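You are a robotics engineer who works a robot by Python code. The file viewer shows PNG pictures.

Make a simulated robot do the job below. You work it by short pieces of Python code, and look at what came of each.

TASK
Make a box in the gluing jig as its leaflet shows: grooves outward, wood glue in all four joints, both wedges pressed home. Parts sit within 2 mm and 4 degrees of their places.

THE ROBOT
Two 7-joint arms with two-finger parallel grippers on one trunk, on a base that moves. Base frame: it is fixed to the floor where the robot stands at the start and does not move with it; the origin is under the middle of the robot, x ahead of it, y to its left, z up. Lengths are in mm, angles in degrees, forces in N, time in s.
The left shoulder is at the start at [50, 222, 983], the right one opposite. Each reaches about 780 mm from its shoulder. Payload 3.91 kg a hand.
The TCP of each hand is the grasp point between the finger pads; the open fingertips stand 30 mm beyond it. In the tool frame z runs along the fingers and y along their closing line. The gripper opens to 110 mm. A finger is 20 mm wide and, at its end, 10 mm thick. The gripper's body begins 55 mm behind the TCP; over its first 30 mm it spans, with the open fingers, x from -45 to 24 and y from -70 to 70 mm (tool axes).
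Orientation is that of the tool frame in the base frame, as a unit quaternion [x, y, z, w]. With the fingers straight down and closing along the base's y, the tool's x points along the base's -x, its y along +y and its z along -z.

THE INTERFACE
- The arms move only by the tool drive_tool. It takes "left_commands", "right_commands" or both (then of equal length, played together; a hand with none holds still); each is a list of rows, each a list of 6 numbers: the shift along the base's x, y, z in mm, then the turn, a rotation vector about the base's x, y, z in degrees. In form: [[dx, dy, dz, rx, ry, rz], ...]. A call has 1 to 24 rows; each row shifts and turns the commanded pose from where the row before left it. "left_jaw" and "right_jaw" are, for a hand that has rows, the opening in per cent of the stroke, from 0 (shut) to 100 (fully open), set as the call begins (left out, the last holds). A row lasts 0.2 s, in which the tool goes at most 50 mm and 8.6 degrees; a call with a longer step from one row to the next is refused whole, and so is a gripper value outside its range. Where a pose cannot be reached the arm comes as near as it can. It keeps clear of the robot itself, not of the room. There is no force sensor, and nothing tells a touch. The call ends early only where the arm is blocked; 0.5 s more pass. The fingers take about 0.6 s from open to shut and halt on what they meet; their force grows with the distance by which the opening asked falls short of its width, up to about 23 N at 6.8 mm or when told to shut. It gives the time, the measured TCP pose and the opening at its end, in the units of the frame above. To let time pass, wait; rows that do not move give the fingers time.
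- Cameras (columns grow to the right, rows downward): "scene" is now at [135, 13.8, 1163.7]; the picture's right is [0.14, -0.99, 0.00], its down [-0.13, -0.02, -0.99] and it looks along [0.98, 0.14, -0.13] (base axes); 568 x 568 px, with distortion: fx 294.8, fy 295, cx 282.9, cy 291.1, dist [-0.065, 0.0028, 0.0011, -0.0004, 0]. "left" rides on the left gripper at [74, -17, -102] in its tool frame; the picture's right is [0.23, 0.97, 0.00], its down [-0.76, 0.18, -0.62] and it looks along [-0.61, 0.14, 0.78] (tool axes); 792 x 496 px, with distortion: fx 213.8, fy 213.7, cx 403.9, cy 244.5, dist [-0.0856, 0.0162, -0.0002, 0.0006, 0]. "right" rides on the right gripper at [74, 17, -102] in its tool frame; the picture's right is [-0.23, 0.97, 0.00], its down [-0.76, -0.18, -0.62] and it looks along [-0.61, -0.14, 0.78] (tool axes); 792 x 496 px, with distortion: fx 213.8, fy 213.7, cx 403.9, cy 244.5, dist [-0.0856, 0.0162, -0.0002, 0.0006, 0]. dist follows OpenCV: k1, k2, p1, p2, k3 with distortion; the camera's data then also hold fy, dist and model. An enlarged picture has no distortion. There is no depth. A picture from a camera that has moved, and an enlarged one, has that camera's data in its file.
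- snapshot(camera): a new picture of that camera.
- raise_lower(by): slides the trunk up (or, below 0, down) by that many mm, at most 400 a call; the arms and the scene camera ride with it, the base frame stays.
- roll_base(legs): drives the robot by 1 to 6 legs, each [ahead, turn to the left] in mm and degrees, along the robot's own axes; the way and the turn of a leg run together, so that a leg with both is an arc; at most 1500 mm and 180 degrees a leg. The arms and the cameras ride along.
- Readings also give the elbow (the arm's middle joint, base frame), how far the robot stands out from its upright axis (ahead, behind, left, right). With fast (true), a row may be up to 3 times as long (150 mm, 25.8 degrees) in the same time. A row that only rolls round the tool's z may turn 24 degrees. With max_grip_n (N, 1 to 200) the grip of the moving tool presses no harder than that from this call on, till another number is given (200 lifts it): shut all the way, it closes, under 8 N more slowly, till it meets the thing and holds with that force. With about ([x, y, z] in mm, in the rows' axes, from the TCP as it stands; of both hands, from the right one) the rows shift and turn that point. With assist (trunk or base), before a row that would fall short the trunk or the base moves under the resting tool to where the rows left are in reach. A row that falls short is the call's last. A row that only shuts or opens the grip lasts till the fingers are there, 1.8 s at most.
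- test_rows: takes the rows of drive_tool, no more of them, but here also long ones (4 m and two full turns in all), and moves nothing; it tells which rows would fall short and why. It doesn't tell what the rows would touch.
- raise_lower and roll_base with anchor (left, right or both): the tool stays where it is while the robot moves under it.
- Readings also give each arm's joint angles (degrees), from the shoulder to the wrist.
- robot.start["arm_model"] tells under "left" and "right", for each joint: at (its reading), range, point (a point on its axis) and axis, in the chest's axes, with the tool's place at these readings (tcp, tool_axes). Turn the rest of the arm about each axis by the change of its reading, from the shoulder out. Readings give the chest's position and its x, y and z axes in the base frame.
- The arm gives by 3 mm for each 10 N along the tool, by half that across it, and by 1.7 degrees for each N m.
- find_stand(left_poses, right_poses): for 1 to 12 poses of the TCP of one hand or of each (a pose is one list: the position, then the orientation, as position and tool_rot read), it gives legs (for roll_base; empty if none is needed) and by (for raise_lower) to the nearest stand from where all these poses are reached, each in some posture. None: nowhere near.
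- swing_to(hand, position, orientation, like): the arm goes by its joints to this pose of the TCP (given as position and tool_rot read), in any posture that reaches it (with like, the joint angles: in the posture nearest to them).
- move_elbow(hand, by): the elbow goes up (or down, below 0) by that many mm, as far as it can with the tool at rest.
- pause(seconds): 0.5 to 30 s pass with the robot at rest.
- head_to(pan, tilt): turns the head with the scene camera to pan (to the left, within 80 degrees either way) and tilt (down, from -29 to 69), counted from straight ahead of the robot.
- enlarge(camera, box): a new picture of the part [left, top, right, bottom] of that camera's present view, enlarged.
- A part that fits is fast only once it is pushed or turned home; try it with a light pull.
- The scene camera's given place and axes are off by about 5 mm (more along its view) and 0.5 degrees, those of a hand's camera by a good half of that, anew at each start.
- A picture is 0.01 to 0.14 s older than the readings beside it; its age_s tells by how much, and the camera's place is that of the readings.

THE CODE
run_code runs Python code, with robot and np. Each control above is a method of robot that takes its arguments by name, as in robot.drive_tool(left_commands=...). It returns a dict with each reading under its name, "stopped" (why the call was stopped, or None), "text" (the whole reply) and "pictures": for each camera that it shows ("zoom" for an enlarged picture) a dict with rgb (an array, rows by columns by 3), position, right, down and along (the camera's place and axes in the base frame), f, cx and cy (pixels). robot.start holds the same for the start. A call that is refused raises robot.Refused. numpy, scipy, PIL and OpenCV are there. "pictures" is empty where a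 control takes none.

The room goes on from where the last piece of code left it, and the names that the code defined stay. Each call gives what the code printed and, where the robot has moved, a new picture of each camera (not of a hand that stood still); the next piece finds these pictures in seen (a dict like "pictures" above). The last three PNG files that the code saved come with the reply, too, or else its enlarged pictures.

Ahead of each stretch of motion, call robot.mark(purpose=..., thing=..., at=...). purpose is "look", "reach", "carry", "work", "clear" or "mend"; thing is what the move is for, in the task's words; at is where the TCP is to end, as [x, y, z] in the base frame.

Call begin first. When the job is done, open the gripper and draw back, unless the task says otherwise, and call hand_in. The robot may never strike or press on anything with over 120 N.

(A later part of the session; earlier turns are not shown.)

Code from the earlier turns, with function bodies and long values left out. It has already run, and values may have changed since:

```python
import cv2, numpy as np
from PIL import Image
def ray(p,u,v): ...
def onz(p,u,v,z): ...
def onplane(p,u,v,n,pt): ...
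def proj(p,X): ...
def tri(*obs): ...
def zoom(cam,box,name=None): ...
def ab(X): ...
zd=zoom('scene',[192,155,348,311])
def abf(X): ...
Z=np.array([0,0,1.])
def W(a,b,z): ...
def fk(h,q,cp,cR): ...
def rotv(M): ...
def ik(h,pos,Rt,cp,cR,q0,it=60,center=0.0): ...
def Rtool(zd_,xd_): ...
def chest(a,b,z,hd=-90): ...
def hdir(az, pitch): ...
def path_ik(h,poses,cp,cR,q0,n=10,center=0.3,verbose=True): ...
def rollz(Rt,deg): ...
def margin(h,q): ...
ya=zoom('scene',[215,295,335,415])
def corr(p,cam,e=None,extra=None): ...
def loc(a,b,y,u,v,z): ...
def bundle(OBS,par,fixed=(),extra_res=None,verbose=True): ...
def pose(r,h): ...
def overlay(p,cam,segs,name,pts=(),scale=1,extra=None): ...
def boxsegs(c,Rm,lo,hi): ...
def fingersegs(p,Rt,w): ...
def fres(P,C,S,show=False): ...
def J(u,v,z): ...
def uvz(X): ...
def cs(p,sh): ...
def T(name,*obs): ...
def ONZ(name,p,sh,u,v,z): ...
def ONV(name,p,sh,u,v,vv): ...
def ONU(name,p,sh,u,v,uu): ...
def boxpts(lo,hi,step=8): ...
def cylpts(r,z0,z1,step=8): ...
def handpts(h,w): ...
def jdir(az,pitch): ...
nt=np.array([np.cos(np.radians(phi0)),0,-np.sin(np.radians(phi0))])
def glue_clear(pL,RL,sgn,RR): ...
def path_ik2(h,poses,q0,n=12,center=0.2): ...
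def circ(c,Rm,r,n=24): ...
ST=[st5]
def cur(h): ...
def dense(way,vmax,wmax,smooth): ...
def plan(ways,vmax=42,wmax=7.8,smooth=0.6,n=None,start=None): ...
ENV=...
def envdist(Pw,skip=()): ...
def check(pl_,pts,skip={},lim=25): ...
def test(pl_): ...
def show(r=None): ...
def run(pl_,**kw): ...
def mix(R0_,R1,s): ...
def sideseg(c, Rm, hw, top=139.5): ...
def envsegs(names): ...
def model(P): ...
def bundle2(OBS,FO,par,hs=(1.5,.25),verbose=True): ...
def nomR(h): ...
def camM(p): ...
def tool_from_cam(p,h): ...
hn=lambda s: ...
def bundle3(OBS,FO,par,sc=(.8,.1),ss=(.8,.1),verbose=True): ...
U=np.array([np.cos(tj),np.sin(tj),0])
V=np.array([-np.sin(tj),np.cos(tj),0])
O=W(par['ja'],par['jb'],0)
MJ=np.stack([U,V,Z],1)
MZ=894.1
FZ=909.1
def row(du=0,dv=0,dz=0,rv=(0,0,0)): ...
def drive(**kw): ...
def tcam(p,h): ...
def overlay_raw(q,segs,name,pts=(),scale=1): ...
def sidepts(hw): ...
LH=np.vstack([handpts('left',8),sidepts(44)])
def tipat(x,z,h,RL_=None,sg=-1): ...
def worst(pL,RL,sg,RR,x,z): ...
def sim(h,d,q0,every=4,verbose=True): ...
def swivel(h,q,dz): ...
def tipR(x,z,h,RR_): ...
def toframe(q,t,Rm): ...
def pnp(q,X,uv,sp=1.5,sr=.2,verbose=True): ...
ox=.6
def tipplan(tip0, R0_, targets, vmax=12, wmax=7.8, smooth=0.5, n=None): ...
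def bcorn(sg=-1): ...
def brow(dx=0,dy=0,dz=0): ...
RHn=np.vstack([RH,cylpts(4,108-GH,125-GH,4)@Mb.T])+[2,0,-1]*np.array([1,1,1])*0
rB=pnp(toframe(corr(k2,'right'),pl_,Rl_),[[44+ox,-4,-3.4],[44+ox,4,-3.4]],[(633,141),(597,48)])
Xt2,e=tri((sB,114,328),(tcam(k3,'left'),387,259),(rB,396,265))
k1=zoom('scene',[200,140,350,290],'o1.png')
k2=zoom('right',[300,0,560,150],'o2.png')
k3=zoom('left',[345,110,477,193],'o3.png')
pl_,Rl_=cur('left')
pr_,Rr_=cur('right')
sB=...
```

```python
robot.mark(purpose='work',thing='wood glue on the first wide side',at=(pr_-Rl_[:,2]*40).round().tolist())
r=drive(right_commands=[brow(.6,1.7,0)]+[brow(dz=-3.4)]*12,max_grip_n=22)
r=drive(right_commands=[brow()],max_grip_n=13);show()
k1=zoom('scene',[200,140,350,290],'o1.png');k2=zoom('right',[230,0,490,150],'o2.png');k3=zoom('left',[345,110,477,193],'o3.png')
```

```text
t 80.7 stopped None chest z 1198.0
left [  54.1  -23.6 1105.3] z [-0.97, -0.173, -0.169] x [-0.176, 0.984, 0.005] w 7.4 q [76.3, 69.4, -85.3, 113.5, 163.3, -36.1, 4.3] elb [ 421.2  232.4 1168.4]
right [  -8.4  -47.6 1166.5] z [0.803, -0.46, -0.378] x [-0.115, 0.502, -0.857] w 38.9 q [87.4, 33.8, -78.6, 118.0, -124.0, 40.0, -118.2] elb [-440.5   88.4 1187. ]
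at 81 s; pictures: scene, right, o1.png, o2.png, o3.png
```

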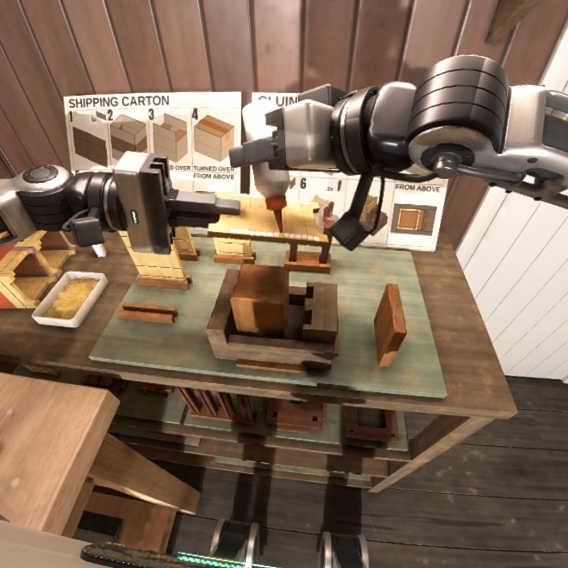

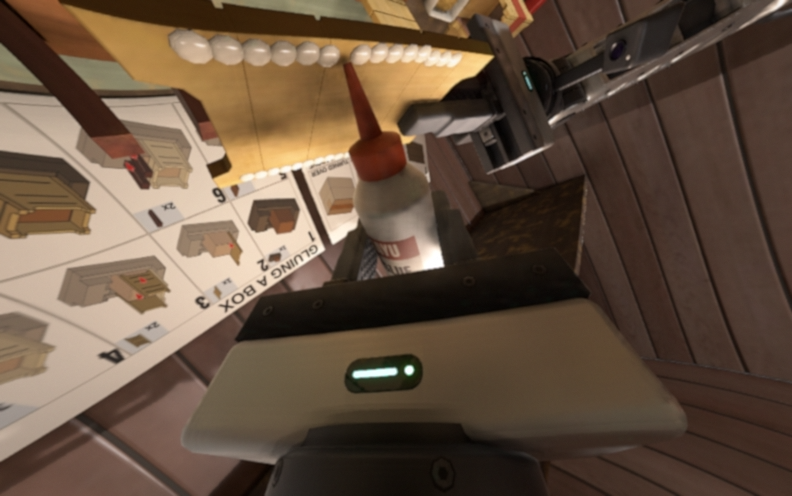

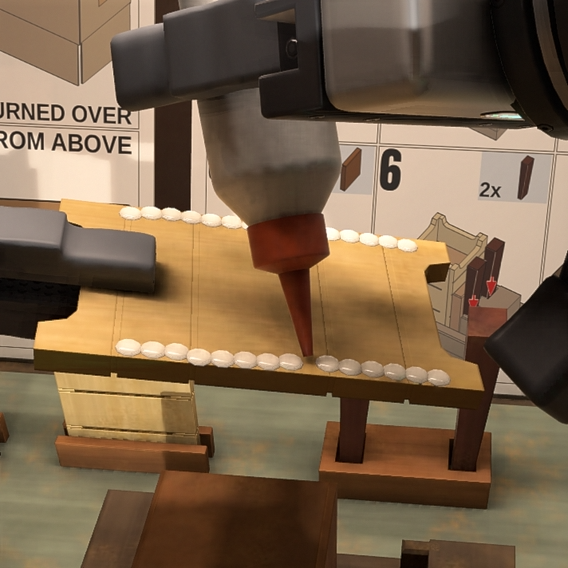

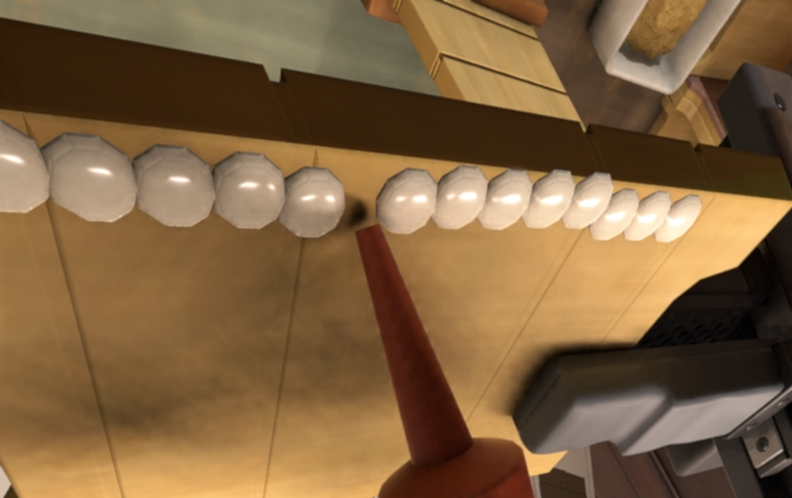

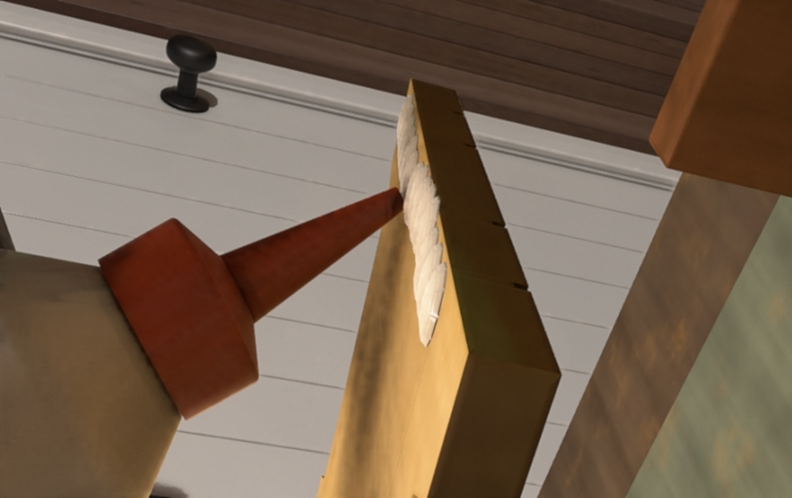

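```python
ENV.pop('bottle',None)
pl_,Rl_=cur('left');pr_,Rr_=cur('right')
RJ1=Rtool(-Z,V); Rwait=rollz(Rtool(jdir(60,25),Z),-62); Pwait=J(-205,-135,1115)
pre1=J(43.2,-.6,981+136.6)
p7=plan({'right':[(pr_+Z*25-U*25,mix(Rr_,Rwait,.08)),(J(-130,-100,1165),mix(Rr_,Rwait,.55)),(Pwait,Rwait),(Pwait+Z*.01,Rwait,.01/4)],
 'left':[(pl_+Z*.01,Rl_,.01/2.5),(J(88,-12,1136),mix(Rl_,RJ1,.42)),(J(88,-3,1136),mix(Rl_,RJ1,.8)),(pre1+U*14+Z*3,RJ1),(pre1,RJ1,8)]})
check(p7,{'left':LH,'right':RHn},lim=40);sim('left',p7['left'],ST[-1]['left_joint angles'],verbose=False);sim('right',p7['right'],ST[-1]['right_joint angles'],verbose=False)
for i in range(len(p7['left']['p'])):
    d=envdist(p7['left']['p'][i]+LH@p7['left']['R'][i].T);print(i,round(d['core']),round(d['wall']),end=' | ')
test(p7)
```

```text
right 19 rows, max 20.8 7.8 {}
left 19 rows, max 13.8 7.0 {'Wb': (34.2, 0), 'core': (0.0, 12), 'shelf': (24.7, 13), 'wall': (9.5, 19), 'railF': (37.5, 19), 'railB': (37.5, 19)}
hands [9, 13, 30, 41, 46, 57, 74, 94, 119, 142, 165, 188, 207, 206, 195, 175, 158, 150, 146, 145]
left end [ 118.   35. -103.  107.  113.  -86.   69.] elbow [ 304.5  121.9 1317.4] margin 1 min|j6| 36 err 0.1 step 10
right end [ 72.  58. -68. 103. -72.  37. -90.] elbow [-534.8  172.6 1155.5] margin 25 min|j6| 36 err 0.0 step 5
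0 74 87 | 1 74 87 | 2 74 87 | 3 74 87 | 4 72 90 | 5 66 104 | 6 54 120 | 7 42 111 | 8 33 98 | 9 25 83 | 10 15 68 | 11 6 53 | 12 0 40 | 13 3 32 | 14 11 25 | 15 15 17 | 16 14 12 | 17 9 11 | 18 4 10 | 19 4 9 | every row is in reach
at 81 s; pictures: scene
```

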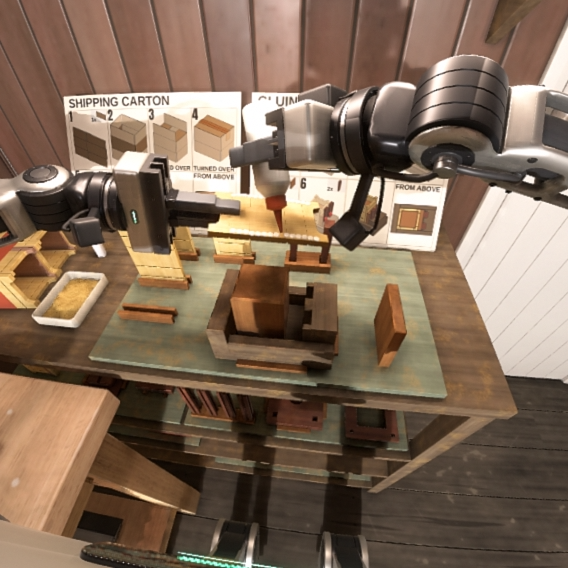

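```python
p7=plan({'right':[(pr_+Z*25-U*25,mix(Rr_,Rwait,.08)),(J(-130,-100,1165),mix(Rr_,Rwait,.55)),(Pwait,Rwait),(Pwait+Z*.01,Rwait,.01/4)],
 'left':[(pl_+Z*.01,Rl_,.01/2.5),(J(122,-10,1138),mix(Rl_,RJ1,.42)),(J(112,-2,1134),mix(Rl_,RJ1,.8)),(pre1+U*16+Z*4,RJ1),(pre1,RJ1,8)]})
check(p7,{'left':LH,'right':RHn},lim=40);sim('left',p7['left'],ST[-1]['left_joint angles'],verbose=False)
dd=[envdist(p7['left']['p'][i]+LH@p7['left']['R'][i].T) for i in range(len(p7['left']['p']))]
print([(round(d['core']),round(d['wall'])) for d in dd])
if min(d['core'] for d in dd[:-3])>12:
    robot.mark(purpose='carry',thing='first wide side to the jig',at=pre1.round().tolist())
    r=run(p7);show();print(uvz(pre1))
```

```text
right 19 rows, max 20.8 7.8 {}
left 19 rows, max 21.9 7.2 {'Wb': (34.2, 0), 'core': (3.7, 19), 'shelf': (25.9, 13), 'wall': (9.5, 19), 'railF': (37.5, 19), 'railB': (37.5, 19)}
hands [9, 13, 30, 41, 47, 60, 82, 110, 141, 170, 194, 217, 230, 225, 205, 176, 158, 150, 146, 145]
left end [ 115.   35. -100.  107.  111.  -89.   69.] elbow [ 306.5  118.  1306.5] margin 1 min|j6| 36 err 0.1 step 9
[(74, 87), (74, 87), (74, 87), (74, 87), (72, 92), (63, 110), (50, 114), (41, 100), (33, 83), (25, 69), (15, 55), (10, 44), (18, 36), (28, 29), (28, 22), (22, 16), (15, 13), (9, 11), (4, 10), (4, 9)]
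at 81 s; pictures: none, as the robot has not moved
```

```python
p7=plan({'right':[(pr_+Z*25-U*25,mix(Rr_,Rwait,.08)),(J(-130,-100,1165),mix(Rr_,Rwait,.55)),(Pwait,Rwait),(Pwait+Z*.01,Rwait,.01/4)],
 'left':[(pl_+Z*.01,Rl_,.01/2.5),(J(130,-10,1144),mix(Rl_,RJ1,.42)),(J(118,-2,1137),mix(Rl_,RJ1,.8)),(pre1+U*16+Z*4,RJ1),(pre1,RJ1,8)]})
check(p7,{'left':LH,'right':RHn},lim=40)
dd=[envdist(p7['left']['p'][i]+LH@p7['left']['R'][i].T) for i in range(len(p7['left']['p']))]
print([(round(d['core']),round(d['wall'])) for d in dd])
if min(d['core'] for d in dd[:-4])>13:
    robot.mark(purpose='carry',thing='first wide side to the jig',at=pre1.round().tolist())
    r=run(p7);show();print(uvz(pre1))
```

```text
right 19 rows, max 20.8 7.8 {}
left 19 rows, max 24.5 7.2 {'Wb': (34.2, 0), 'core': (3.7, 19), 'shelf': (23.1, 13), 'wall': (9.5, 19), 'railF': (37.5, 19), 'railB': (37.5, 19)}
hands [9, 13, 30, 41, 47, 59, 81, 110, 143, 173, 197, 221, 237, 231, 209, 178, 158, 150, 146, 145]
[(74, 87), (74, 87), (74, 87), (74, 87), (72, 92), (64, 112), (52, 115), (44, 101), (38, 85), (31, 72), (21, 60), (18, 49), (25, 40), (34, 33), (32, 24), (23, 17), (16, 13), (9, 11), (4, 10), (4, 9)]
t 84.8 stopped None chest z 1197.9
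left [  41.5   -0.4 1118.8] z [0.002, 0.001, -1.0] x [0.002, 1.0, 0.001] w 7.4 q [111.2, 35.2, -94.2, 106.4, 108.8, -93.0, 70.3] elb [ 306.5  112.7 1290.5]
right [-203.8 -133.6 1115.5] z [0.787, -0.452, -0.42] x [0.61, 0.671, 0.421] w 38.9 q [71.5, 57.4, -66.1, 102.8, -72.6, 38.8, -89.9] elb [-532.9  171.8 1149. ]
[  43.2   -0.6 1117.6]
at 85 s; pictures: scene, right, left
```

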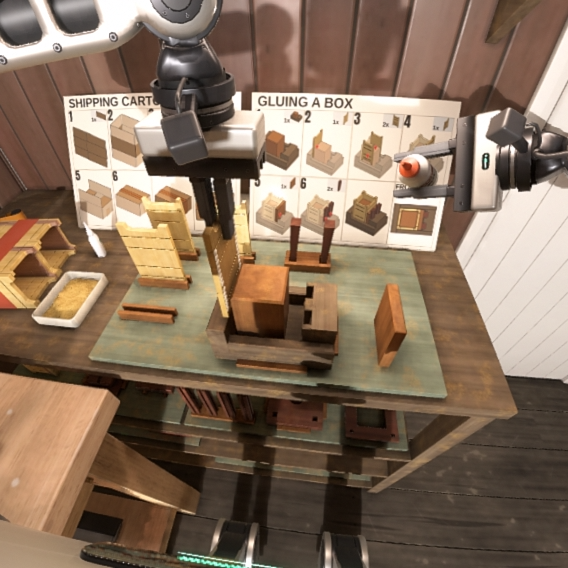

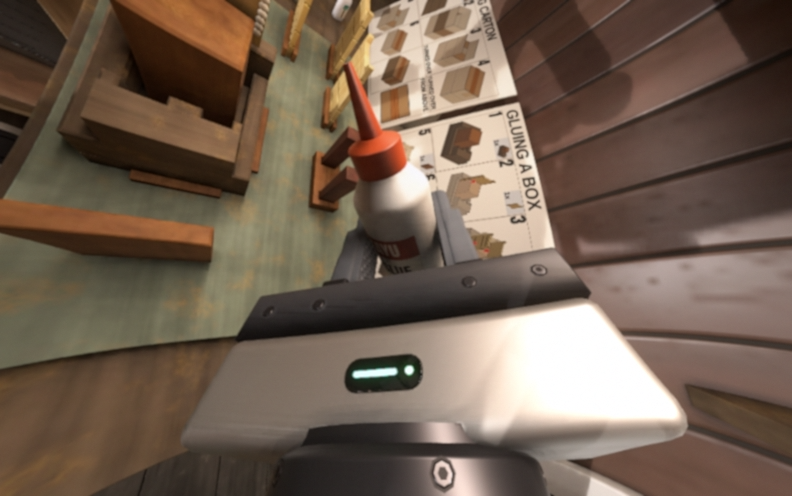

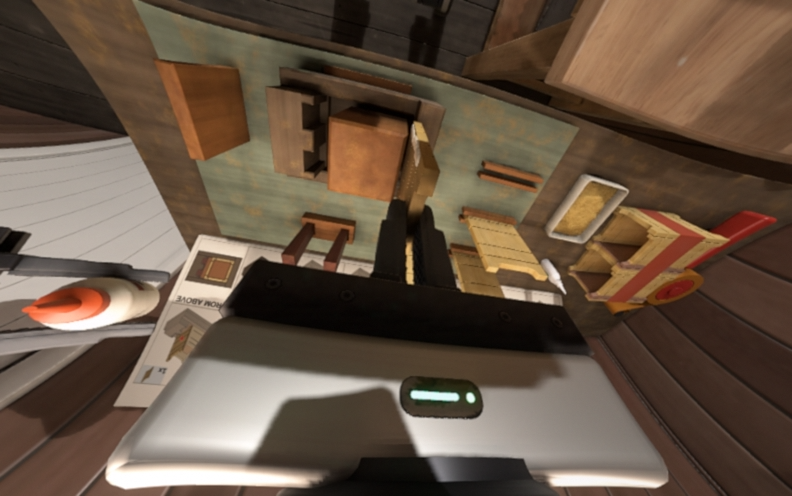

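```python
def jigsegs():
    s=boxsegs(O,MJ,(-35.5,-35.6,FZ),(35.5,35.6,1008.7))+boxsegs(O,MJ,(44.2,-61.9,MZ),(70,61.9,969))+boxsegs(O,MJ,(-109.7,-44.6,FZ),(-73.5,44.6,971.5))
    return s+boxsegs(O,MJ,(-109.7,44.7,FZ),(44.2,61.9,939.7))
n1=zoom('left',[260,60,460,210]);overlay(n1,'left',jigsegs(),'o1.png',scale=2)
n2=zoom('scene',[190,215,345,370]);overlay(n2,'scene',jigsegs(),'o2.png',scale=2)
n3=zoom('left',[350,85,482,168],'o3.png')
```

```text
at 85 s; pictures: o1.png, o2.png, o3.png
```

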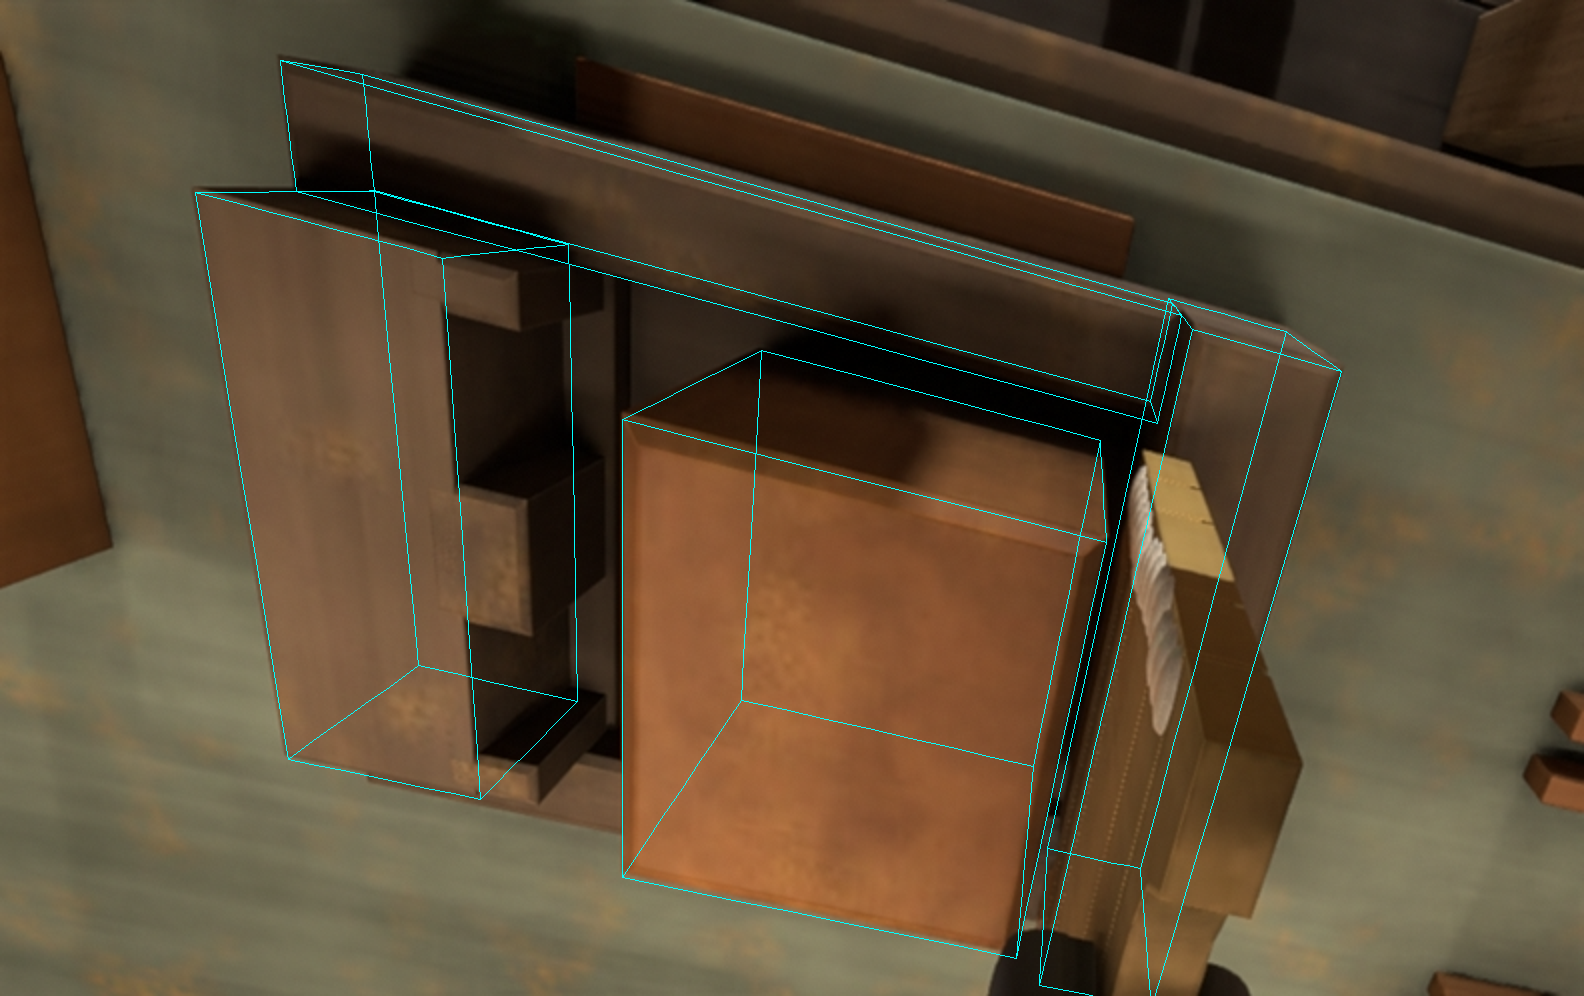

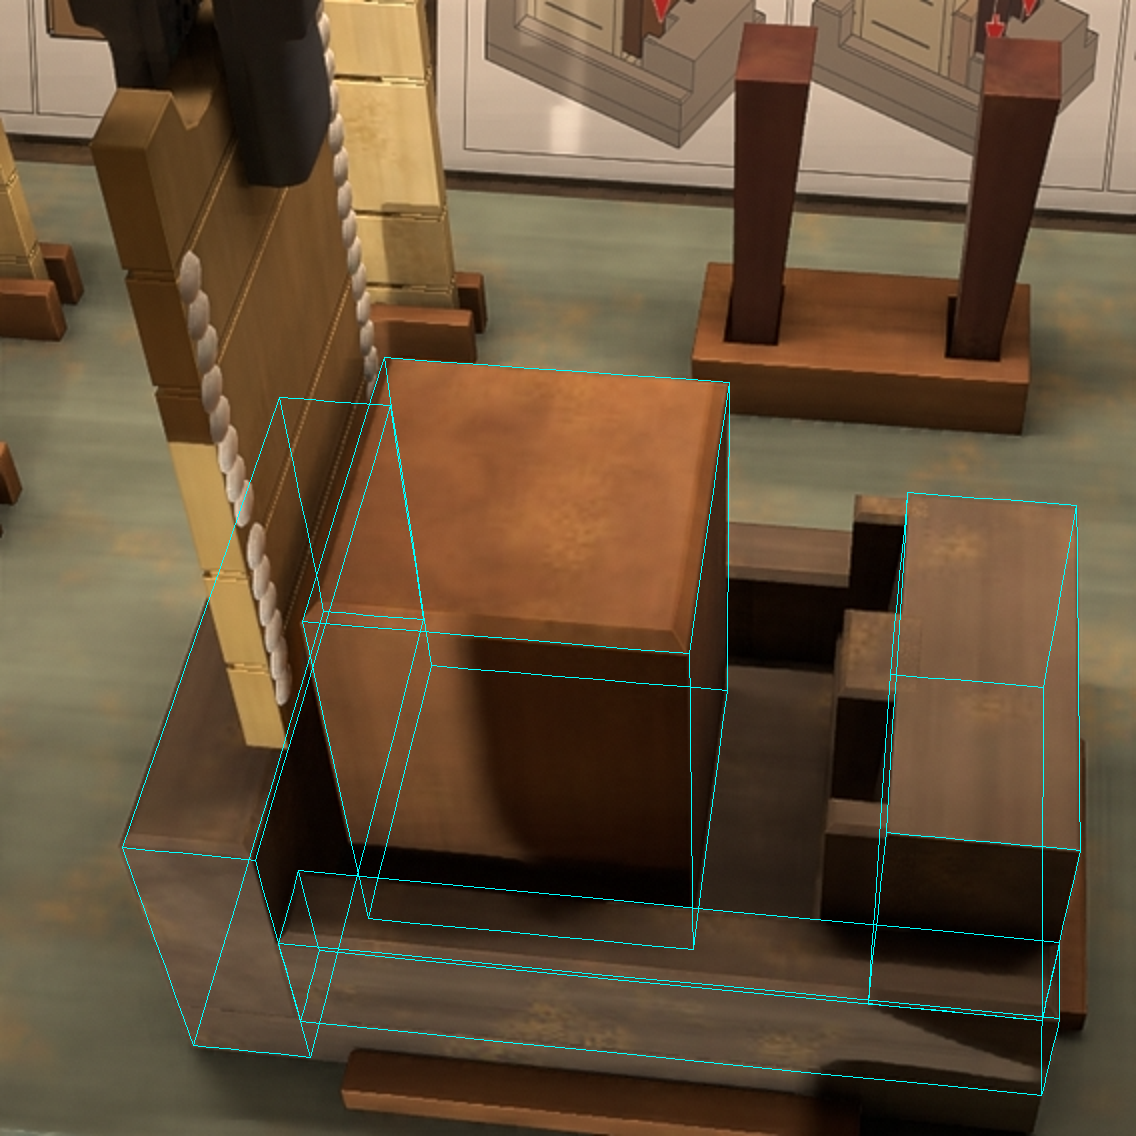

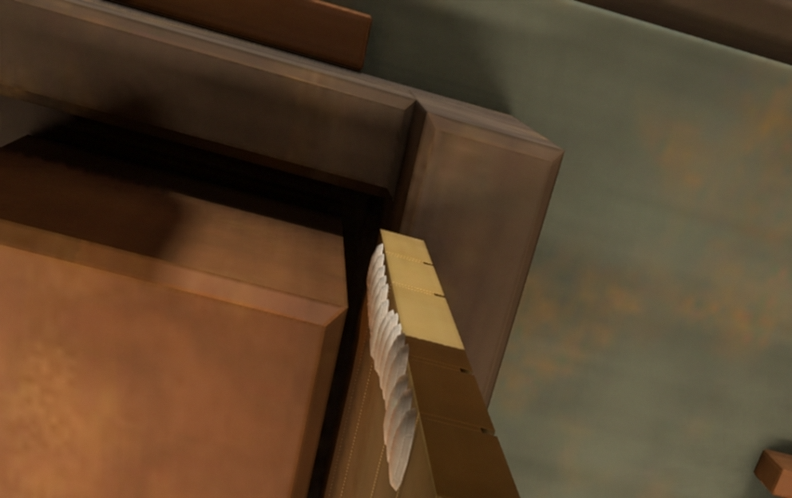

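```python
JP=dict(cFL=(35.5,35.6,1008.7),cFR=(-35.5,35.6,1008.7),cBR=(-35.5,-35.6,1008.7),cBL=(35.5,-35.6,1008.7),wOF=(70,61.9,969.6),wOB=(70,-61.9,969.6),kOF=(-109.7,44.6,971.5),kOB=(-109.7,-44.6,971.5),bFL=(70,61.9,MZ),bFR=(-109.7,61.9,MZ))
def jcam(p,cam,d,scale=1):
    return pnp(toframe(corr(p,cam),O,MJ),[JP[k] for k in d],[(np.array(v)+.5)/scale-.5 for v in d.values()],sp=1.5,sr=.12)
def same(q,p):
    o=dict(p)
    for k in('position','right','down','along'): o[k]=q[k]
    return o
h2_=lambda u,v:((u+.5)/2-.5,(v+.5)/2-.5)
lJ=jcam(n1,'left',dict(cFR=(622,413),cFL=(1106,538),kOF=(195,191),kOB=(286,757),wOF=(1341,369)),2)
sJ=jcam(n2,'scene',dict(cFL=(302,620),cFR=(690,653),cBR=(730,382),wOF=(121,846),kOF=(1081,850),kOB=(1077,505)),2)
print(proj(same(lJ,n3),[JP['cFL'],JP['wOF']]))
for n,a_,b_ in(('foot in',(1143,449),(287,748)),('foot out',(1191,461),(246,744)),('top in',(1204,741),(149,148)),('top out',(1302,764),(91,143))):
    print(n,tri((lJ,*h2_(*a_)),(sJ,*h2_(*b_))))
def tool_in(q,h):  # tool pose in the frame of q
    t=tcam(q,h); Rt=camM(q)@camM(t).T; return q['position']-Rt@t['position'],Rt
t_,Rt_=tool_in(lJ,'left');print(t_,np.degrees(rotv(Rt_@(MJ.T@RJ1).T)))
print([ (t_+Rt_@np.array(x)).round(1) for x in([44.6,0,136.6],[-43.4,0,136.6])])
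print(proj(tcam(n3,'left'),[[44.6,-4,136.6],[44.6,4,136.6]]))
```

```text
pnp [ 0.25 -0.4   0.36  0.06 -0.01 -0.02] res 1.3
pnp [ 0.04 -0.13 -0.33 -0.01  0.   -0.  ] res 0.4
[[345.05 309.6 ]
 [561.88 153.19]]
foot in (array([ 40.07,  44.89, 981.97]), [0.1, 0.1])
foot out (array([ 48.06,  44.98, 982.15]), [0.0, 0.0])
top in (array([  39.54,   44.18, 1120.89]), [0.3, 0.3])
top out (array([  47.6 ,   44.39, 1121.34]), [0.1, 0.1])
[  43.81   -0.46 1118.01] [ 0.02 -0.05 -0.09]
[array([ 44. ,  44.2, 981.4]), array([ 43.9, -43.8, 981.4])]
[[378.83 231.09]
 [422.   242.62]]
at 85 s; pictures: none, as the robot has not moved
```

```python
robot.mark(purpose='carry',thing='first wide side into the jig',at=J(39.9,-.6,1045.7).round().tolist())
r=drive(left_commands=[row(-2.6,-.3,-.5),row(-1.5,-.1,-2.5),row(dz=-5),row(dz=-7),row(dz=-8),row(dz=-8),row(dz=-7),row(dz=-6),row(dz=-5)]);show()
n2=zoom('scene',[190,215,345,370],'o1.png');n3=zoom('left',[330,85,490,200],'o2.png')
```

```text
t 87.0 stopped None chest z 1196.3
left [  38.8   -0.  1068.5] z [0.008, -0.007, -1.0] x [0.0, 1.0, -0.007] w 7.4 q [107.2, 34.9, -98.2, 109.5, 103.3, -87.3, 72.6] elb [ 304.8  105.1 1267.9]
right [-203.6 -133.6 1115.5] z [0.787, -0.449, -0.422] x [0.609, 0.672, 0.422] w 38.9 q [71.5, 57.4, -66.1, 102.8, -72.6, 38.8, -89.8] elb [-532.9  171.8 1149. ]
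at 87 s; pictures: scene, left, o1.png, o2.png
```

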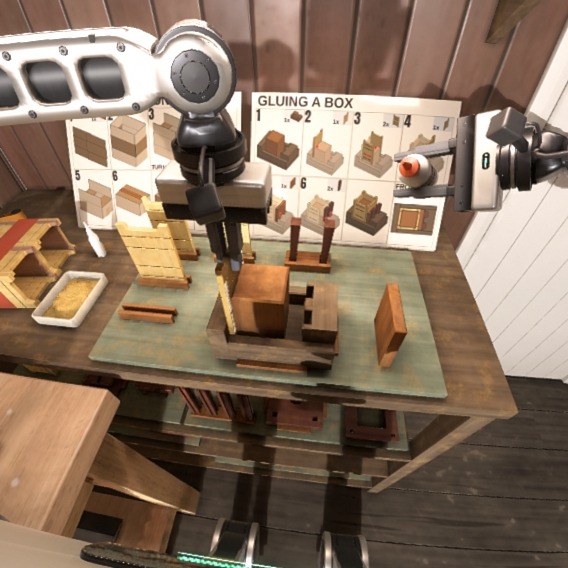

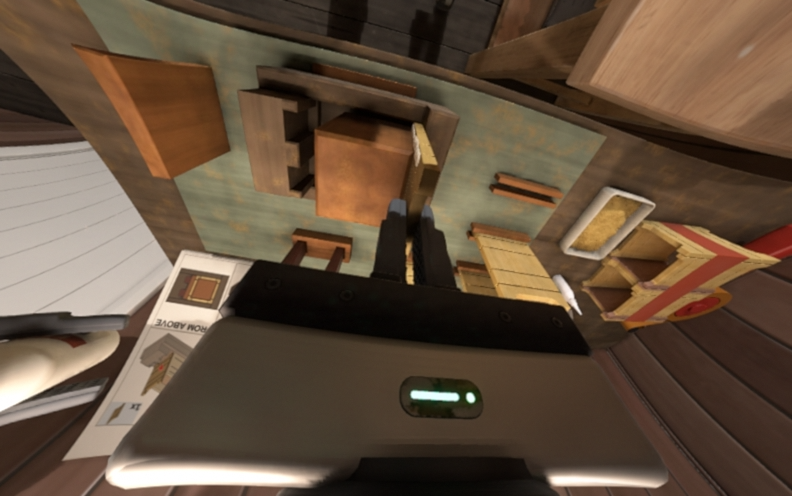

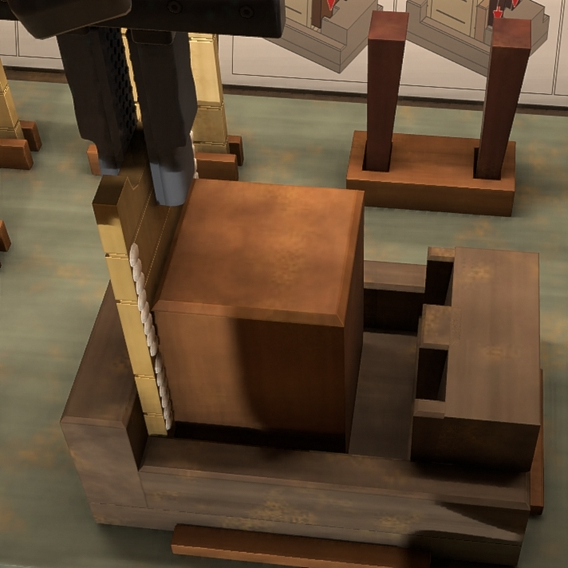

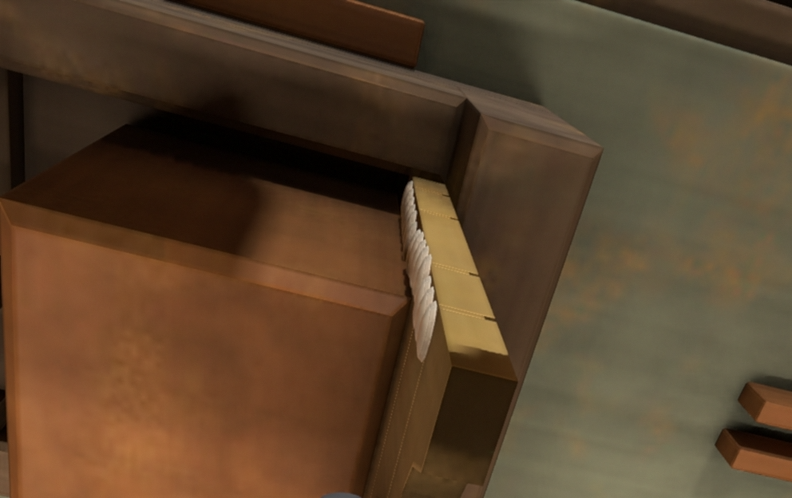

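```python
r=drive(left_commands=[row(dz=-6),row(.1,0,-8),row(.1,0,-6),row(dz=-3.3),row(dz=-1.2)]);show()
n2=zoom('scene',[190,215,345,370],'o1.png');n3=zoom('left',[330,85,490,200],'o2.png')
print(proj(toframe(corr(n2,'scene'),O,MJ),[[44,44,FZ+140],[36,44,FZ+140],JP['cFR'],JP['wOF']]))
print(proj(tcam(n3,'left'),[[44.6,-4,-3.4],[44.6,4,-3.4]]))
```

```text
t 88.0 stopped None chest z 1202.5
left [  39.1   -0.1 1048. ] z [0.002, -0.003, -1.0] x [0.004, 1.0, -0.003] w 7.4 q [104.2, 35.2, -99.9, 110.0, 100.3, -84.7, 72.7] elb [ 304.5  102.9 1263.5]
right [-203.5 -133.3 1116. ] z [0.787, -0.452, -0.42] x [0.61, 0.671, 0.421] w 38.9 q [71.0, 57.4, -66.6, 102.7, -72.6, 38.0, -90.6] elb [-532.5  172.9 1151.2]
[[106.28 260.92]
 [129.45 262.76]
 [344.42 336.81]
 [ 63.95 431.21]]
[[451.3  368.71]
 [517.57 384.32]]
at 88 s; pictures: scene, left, o1.png, o2.png
```

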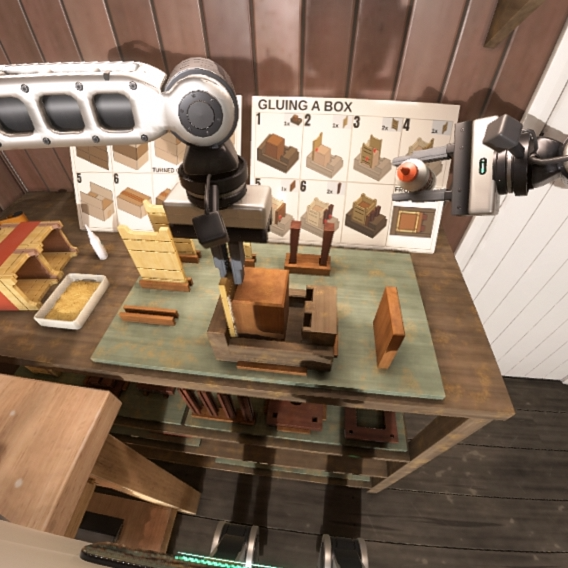

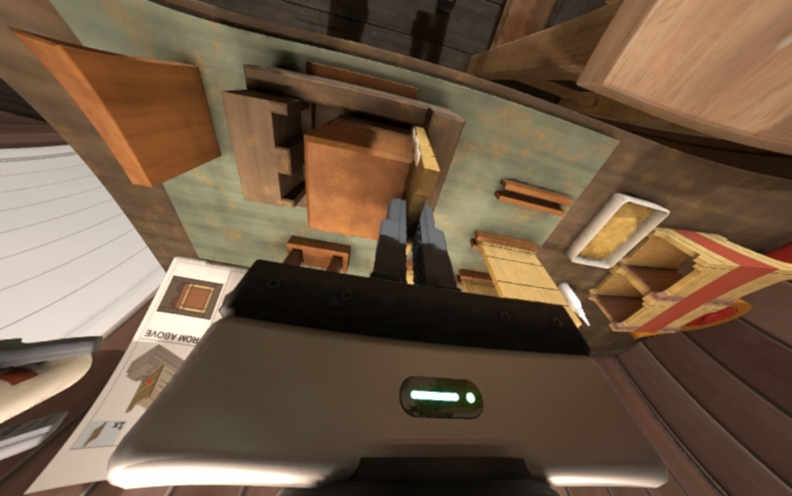

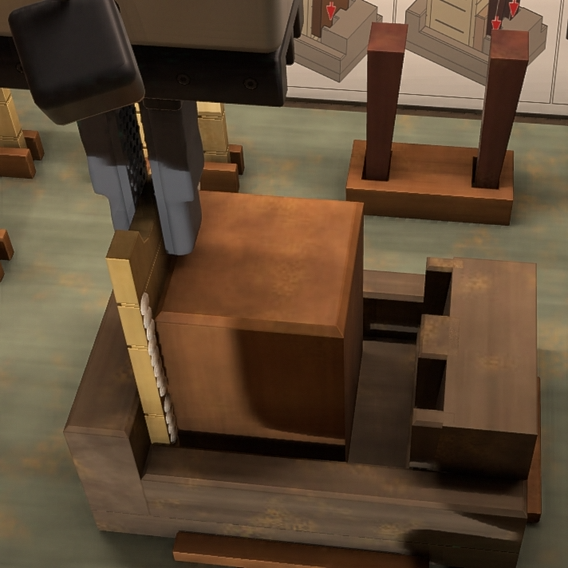

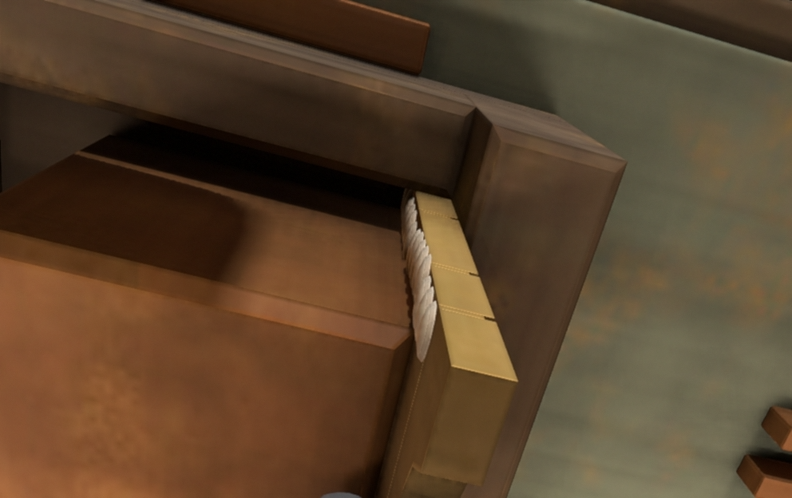

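```python
n2=zoom('scene',[200,250,300,350],'o1.png');n3=zoom('left',[290,95,490,225],'o2.png')
print(proj(toframe(corr(n2,'scene'),O,MJ),[[44,44,FZ+140],[36,44,FZ+140],JP['cFR'],JP['cFL'],JP['wOF']]))
print(tool_in(toframe(corr(n3,'left'),O,MJ),'left')[0])
```

```text
[[105.9  204.89]
 [141.98 207.76]
 [476.74 323.07]
 [179.59 298.09]
 [ 39.99 470.06]]
[  40.51    0.24 1049.14]
at 88 s; pictures: o1.png, o2.png
```

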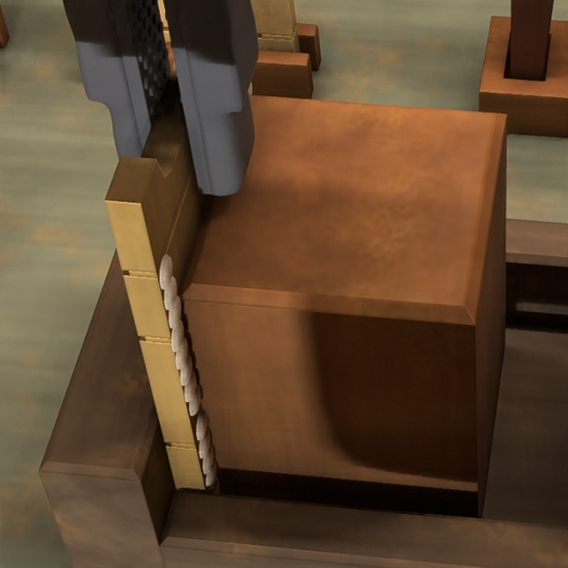

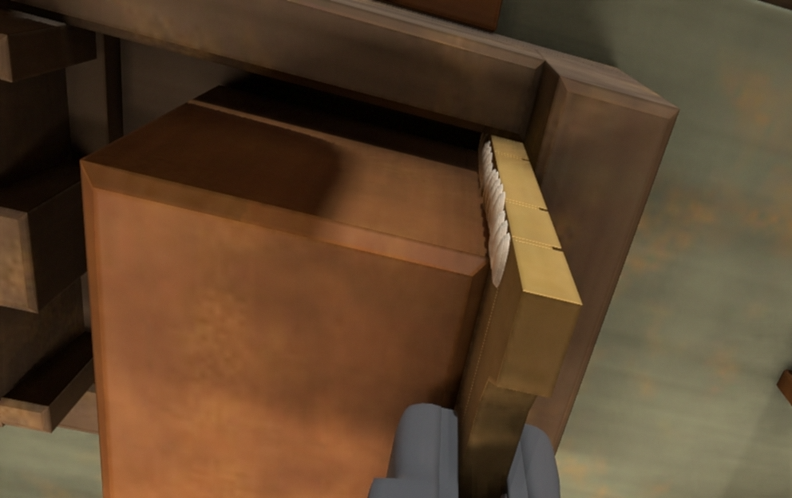

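```python
lJ=jcam(n3,'left',dict(cFR=(80,160),cFL=(487,260),wOF=(679,111)))
sJ=jcam(n2,'scene',dict(cFL=(180,298),cFR=(475,324),cBR=(507,115),wOF=(39,470)))
print(tri((lJ,522,291),(sJ,142,203)),tri((lJ,583,305),(sJ,106,200)))
print(tool_in(lJ,'left')[0])
# floor height from the core's foot and the back rail's foot
print(onplane(lJ,243,73,[0,1,0],[0,35.6,0]))
r=robot.pause(seconds=.5);ST.append(r);show()
```

```text
pnp [-0.73 -0.21 -0.46 -0.03  0.1   0.07] res 2.4
pnp [-0.3   0.34  0.72 -0.03  0.05  0.05] res 0.9
(array([  35.53,   44.8 , 1051.69]), [0.2, 0.2]) (array([  43.59,   44.89, 1051.84]), [0.4, 0.4])
[  39.93    0.08 1048.67]
[-34.82  35.6  884.39]
t 88.5 stopped None chest z 1202.3
left [  39.1   -0.1 1048. ] z [0.005, -0.003, -1.0] x [0.004, 1.0, -0.003] w 7.4 q [104.2, 35.2, -99.9, 110.0, 100.3, -84.7, 72.7] elb [ 304.5  102.9 1263.5]
right [-203.4 -133.3 1115.7] z [0.787, -0.452, -0.42] x [0.61, 0.671, 0.421] w 38.9 q [71.0, 57.4, -66.6, 102.7, -72.6, 38.0, -90.6] elb [-532.5  172.9 1151.2]
at 89 s; pictures: scene
```

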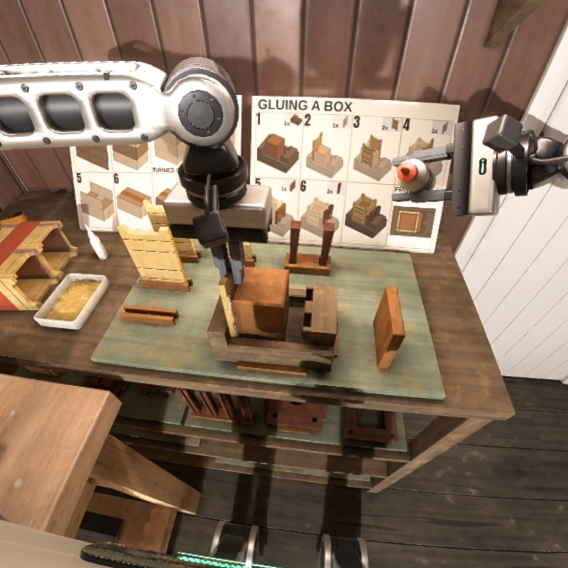

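```python
q=toframe(cs(ya,'s4'),O,MJ)
for uv in((48,420),(108,424),(300,437),(521,452)): print(onplane(q,*uv,[0,1,0],[0,61.9,0]))
q=toframe(cs(zd,'s3'),O,MJ)
for uv in((52,447),(300,457),(521,467)): print(onplane(q,*uv,[0,1,0],[0,61.9,0]))
n4=zoom('scene',[255,275,350,370]);n5=zoom('left',[240,80,372,163])
for n,p in(('o1.png',n4),('o2.png',n5)):
    Image.fromarray((255*(p['rgb']/255.)**.5).astype(np.uint8)).save(n)
```

```text
[ 68.7   61.9  910.94]
[ 45.49  61.9  910.96]
[-27.67  61.9  910.91]
[-109.86   61.9   910.82]
[ 68.76  61.9  912.05]
[-26.71  61.9  911.57]
[-108.93   61.9   910.69]
at 89 s; pictures: o1.png, o2.png
```

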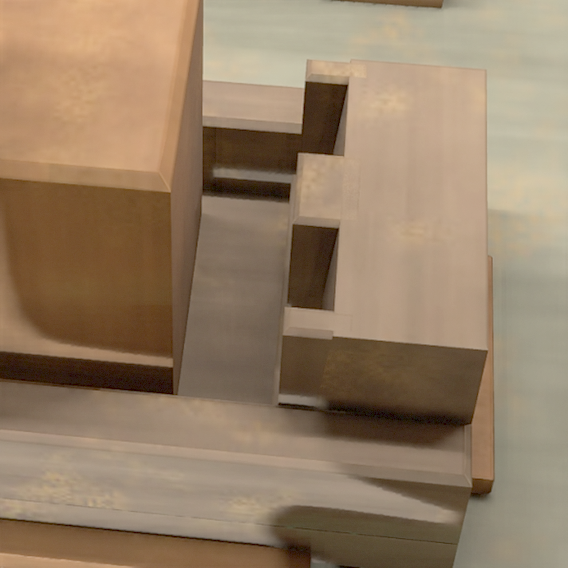

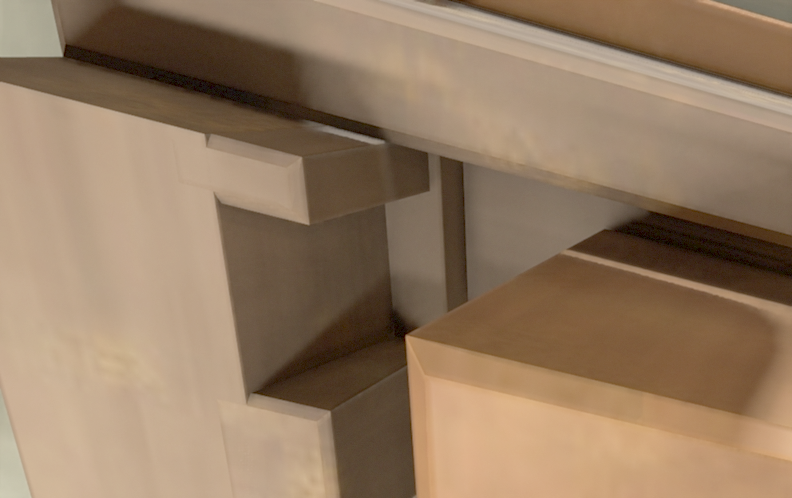

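```python
FZ=911.1
ENV['W1']=((36,-44,FZ),(44,44,FZ+140));ENV.update(railF=((-109.7,44.6,895),(44,61.9,941.5)),railB=((-109.7,-61.9,895),(44,-44.6,941.5)),base=((-109.7,-61.9,895),(70,61.9,FZ)))
CMD={'left':(J(39.9,-.86,1044.5),RJ1)}
def go(h,way,jaw=None,pts=None,lim=20,dry=False,**kw):
    p=plan({h:way},start={h:CMD[h]},**{k:kw.pop(k) for k in('vmax','wmax','smooth') if k in kw})
    oh='right' if h=='left' else 'left'
    if pts is not None: check(p,{h:pts,oh:OTHER[oh]},lim=lim)
    sim(h,p[h],ST[-1][h+'_joint angles'],verbose=False)
    if dry: return p
    if jaw is not None: kw[h+'_jaw']=jaw
    r=run(p,**kw); CMD[h]=(way[-1][0],way[-1][1]); show(); print('target',uvz(way[-1][0])); return r
OTHER={'right':RHn,'left':LH}
gNa=J(89.4,-164.4,1030.6);RN=Rtool(-Z,-U)
wayA=[(J(39.9,-.86,1047.5),RJ1,1.6),(J(39.9,-2,1097),RJ1,30),(J(85,-155,1100),mix(RJ1,RN,.9)),(gNa+Z*45,RN),(gNa,RN,20)]
p=go('left',wayA,pts=handpts('left',30),dry=True)
```

```text
left 20 rows, max 21.3 7.8 {'core': (3.3, 0), 'W1': (10.9, 3), 'Na': (10.6, 18)}
hands [136, 136, 136, 136, 136, 139, 146, 147, 146, 148, 147, 139, 138, 144, 150, 156, 159, 155, 151, 149, 149]
left end [ 101.   23. -107.   64.  105.  -83.  128.] elbow [ 251.7   72.7 1249.6] margin 25 min|j6| 83 err 0.0 step 5
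at 89 s; pictures: none, as the robot has not moved
```

```python
robot.mark(purpose='reach',thing='first narrow side',at=gNa.round().tolist())
r=go('left',wayA,jaw=28)
n3=zoom('left',[350,150,482,233],'o1.png');n2=zoom('scene',[190,170,345,325],'o2.png')
print(proj(tcam(n3,'left'),[[36,-4,-3.4],[36,4,-3.4]]))
```

```text
left end [ 101.   23. -107.   64.  105.  -83.  128.] elbow [ 251.7   72.7 1249.6] margin 25 min|j6| 83 err 0.0 step 5
t 93.2 stopped None chest z 1204.1
left [  91.4 -163.7 1030.7] z [0.004, 0.003, -1.0] x [-1.0, 0.004, -0.004] w 31.0 q [100.6, 23.4, -106.6, 64.6, 104.2, -83.5, 128.2] elb [ 252.    69.6 1249.3]
right [-203.4 -133.7 1115.6] z [0.787, -0.452, -0.42] x [0.61, 0.671, 0.421] w 38.9 q [70.9, 57.4, -66.7, 102.7, -72.6, 37.9, -90.7] elb [-533.8  172.4 1153.5]
target [  89.4 -164.4 1030.6]
[[411.61 218.16]
 [503.55 238.66]]
at 93 s; pictures: scene, left, o1.png, o2.png
```

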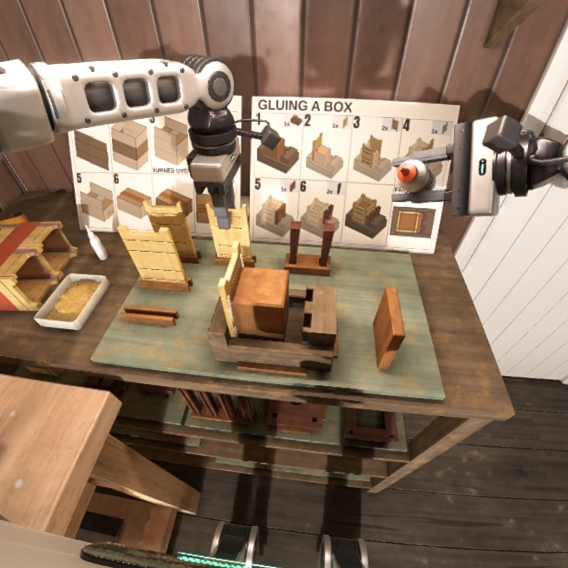

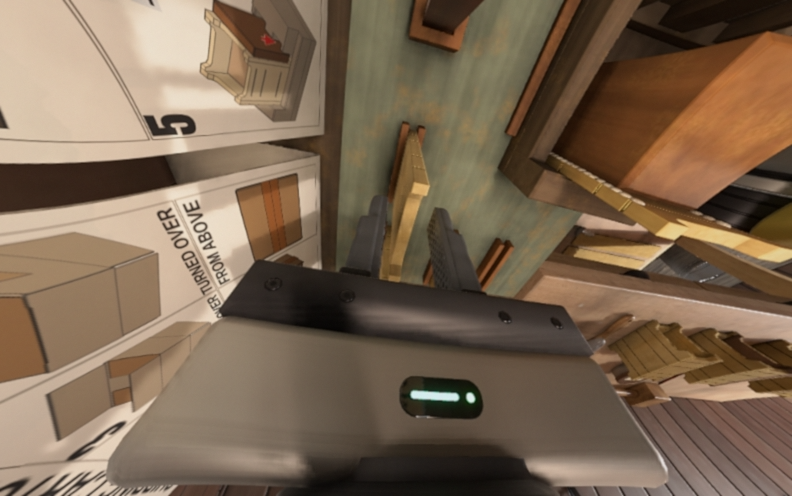

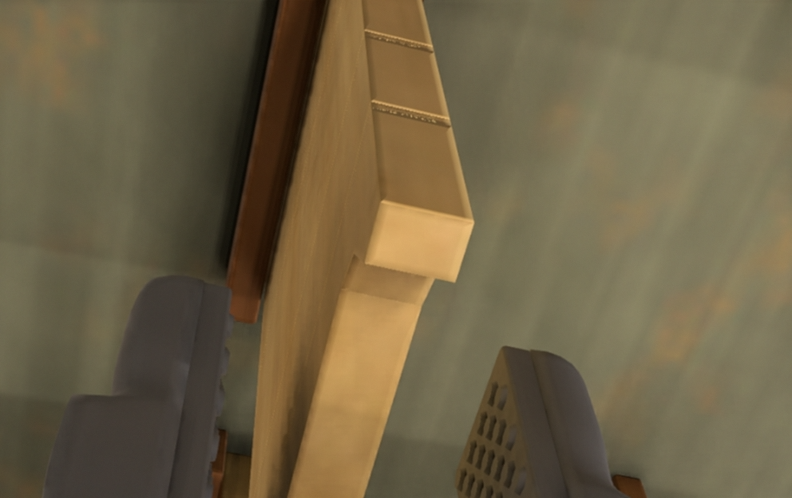

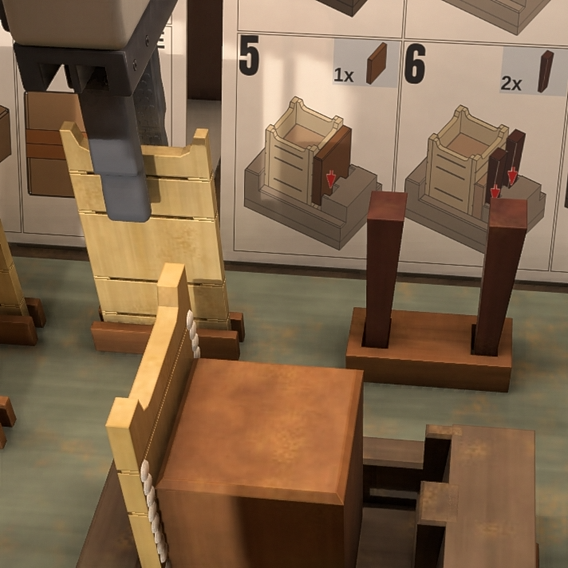

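```python
r=drive(left_commands=[row(-.8,-2.7)])
r=drive(left_commands=[row(),row()],left_jaw=0)
robot.mark(purpose='carry',thing='first narrow side',at=J(88.6,-167,1070).round().tolist())
r=drive(left_commands=[row(dz=5),row(dz=12),row(dz=14),row(dz=9)]);show()
CMD['left']=(gNa+J(-.8,-2.7,40)-O,RN)
n3=zoom('left',[360,120,492,203],'o1.png')
print(proj(tcam(n3,'left'),[[36,-4,-3.4],[36,4,-3.4],[36,-4,136.6],[36,4,136.6]]))
```

```text
t 96.3 stopped None chest z 1204.1
left [  88.6 -167.3 1068.9] z [0.002, 0.004, -1.0] x [-1.0, 0.004, -0.002] w 6.9 q [103.4, 22.0, -104.3, 61.3, 105.4, -88.3, 126.7] elb [ 243.    73.  1264.4]
right [-203.4 -133.8 1115.6] z [0.787, -0.452, -0.42] x [0.61, 0.671, 0.421] w 38.9 q [70.9, 57.4, -66.7, 102.7, -72.6, 37.9, -90.6] elb [-533.8  172.4 1153.5]
[[350.77 396.54]
 [439.89 416.41]
 [307.18  74.36]
 [350.93  85.74]]
at 96 s; pictures: scene, left, o1.png
```

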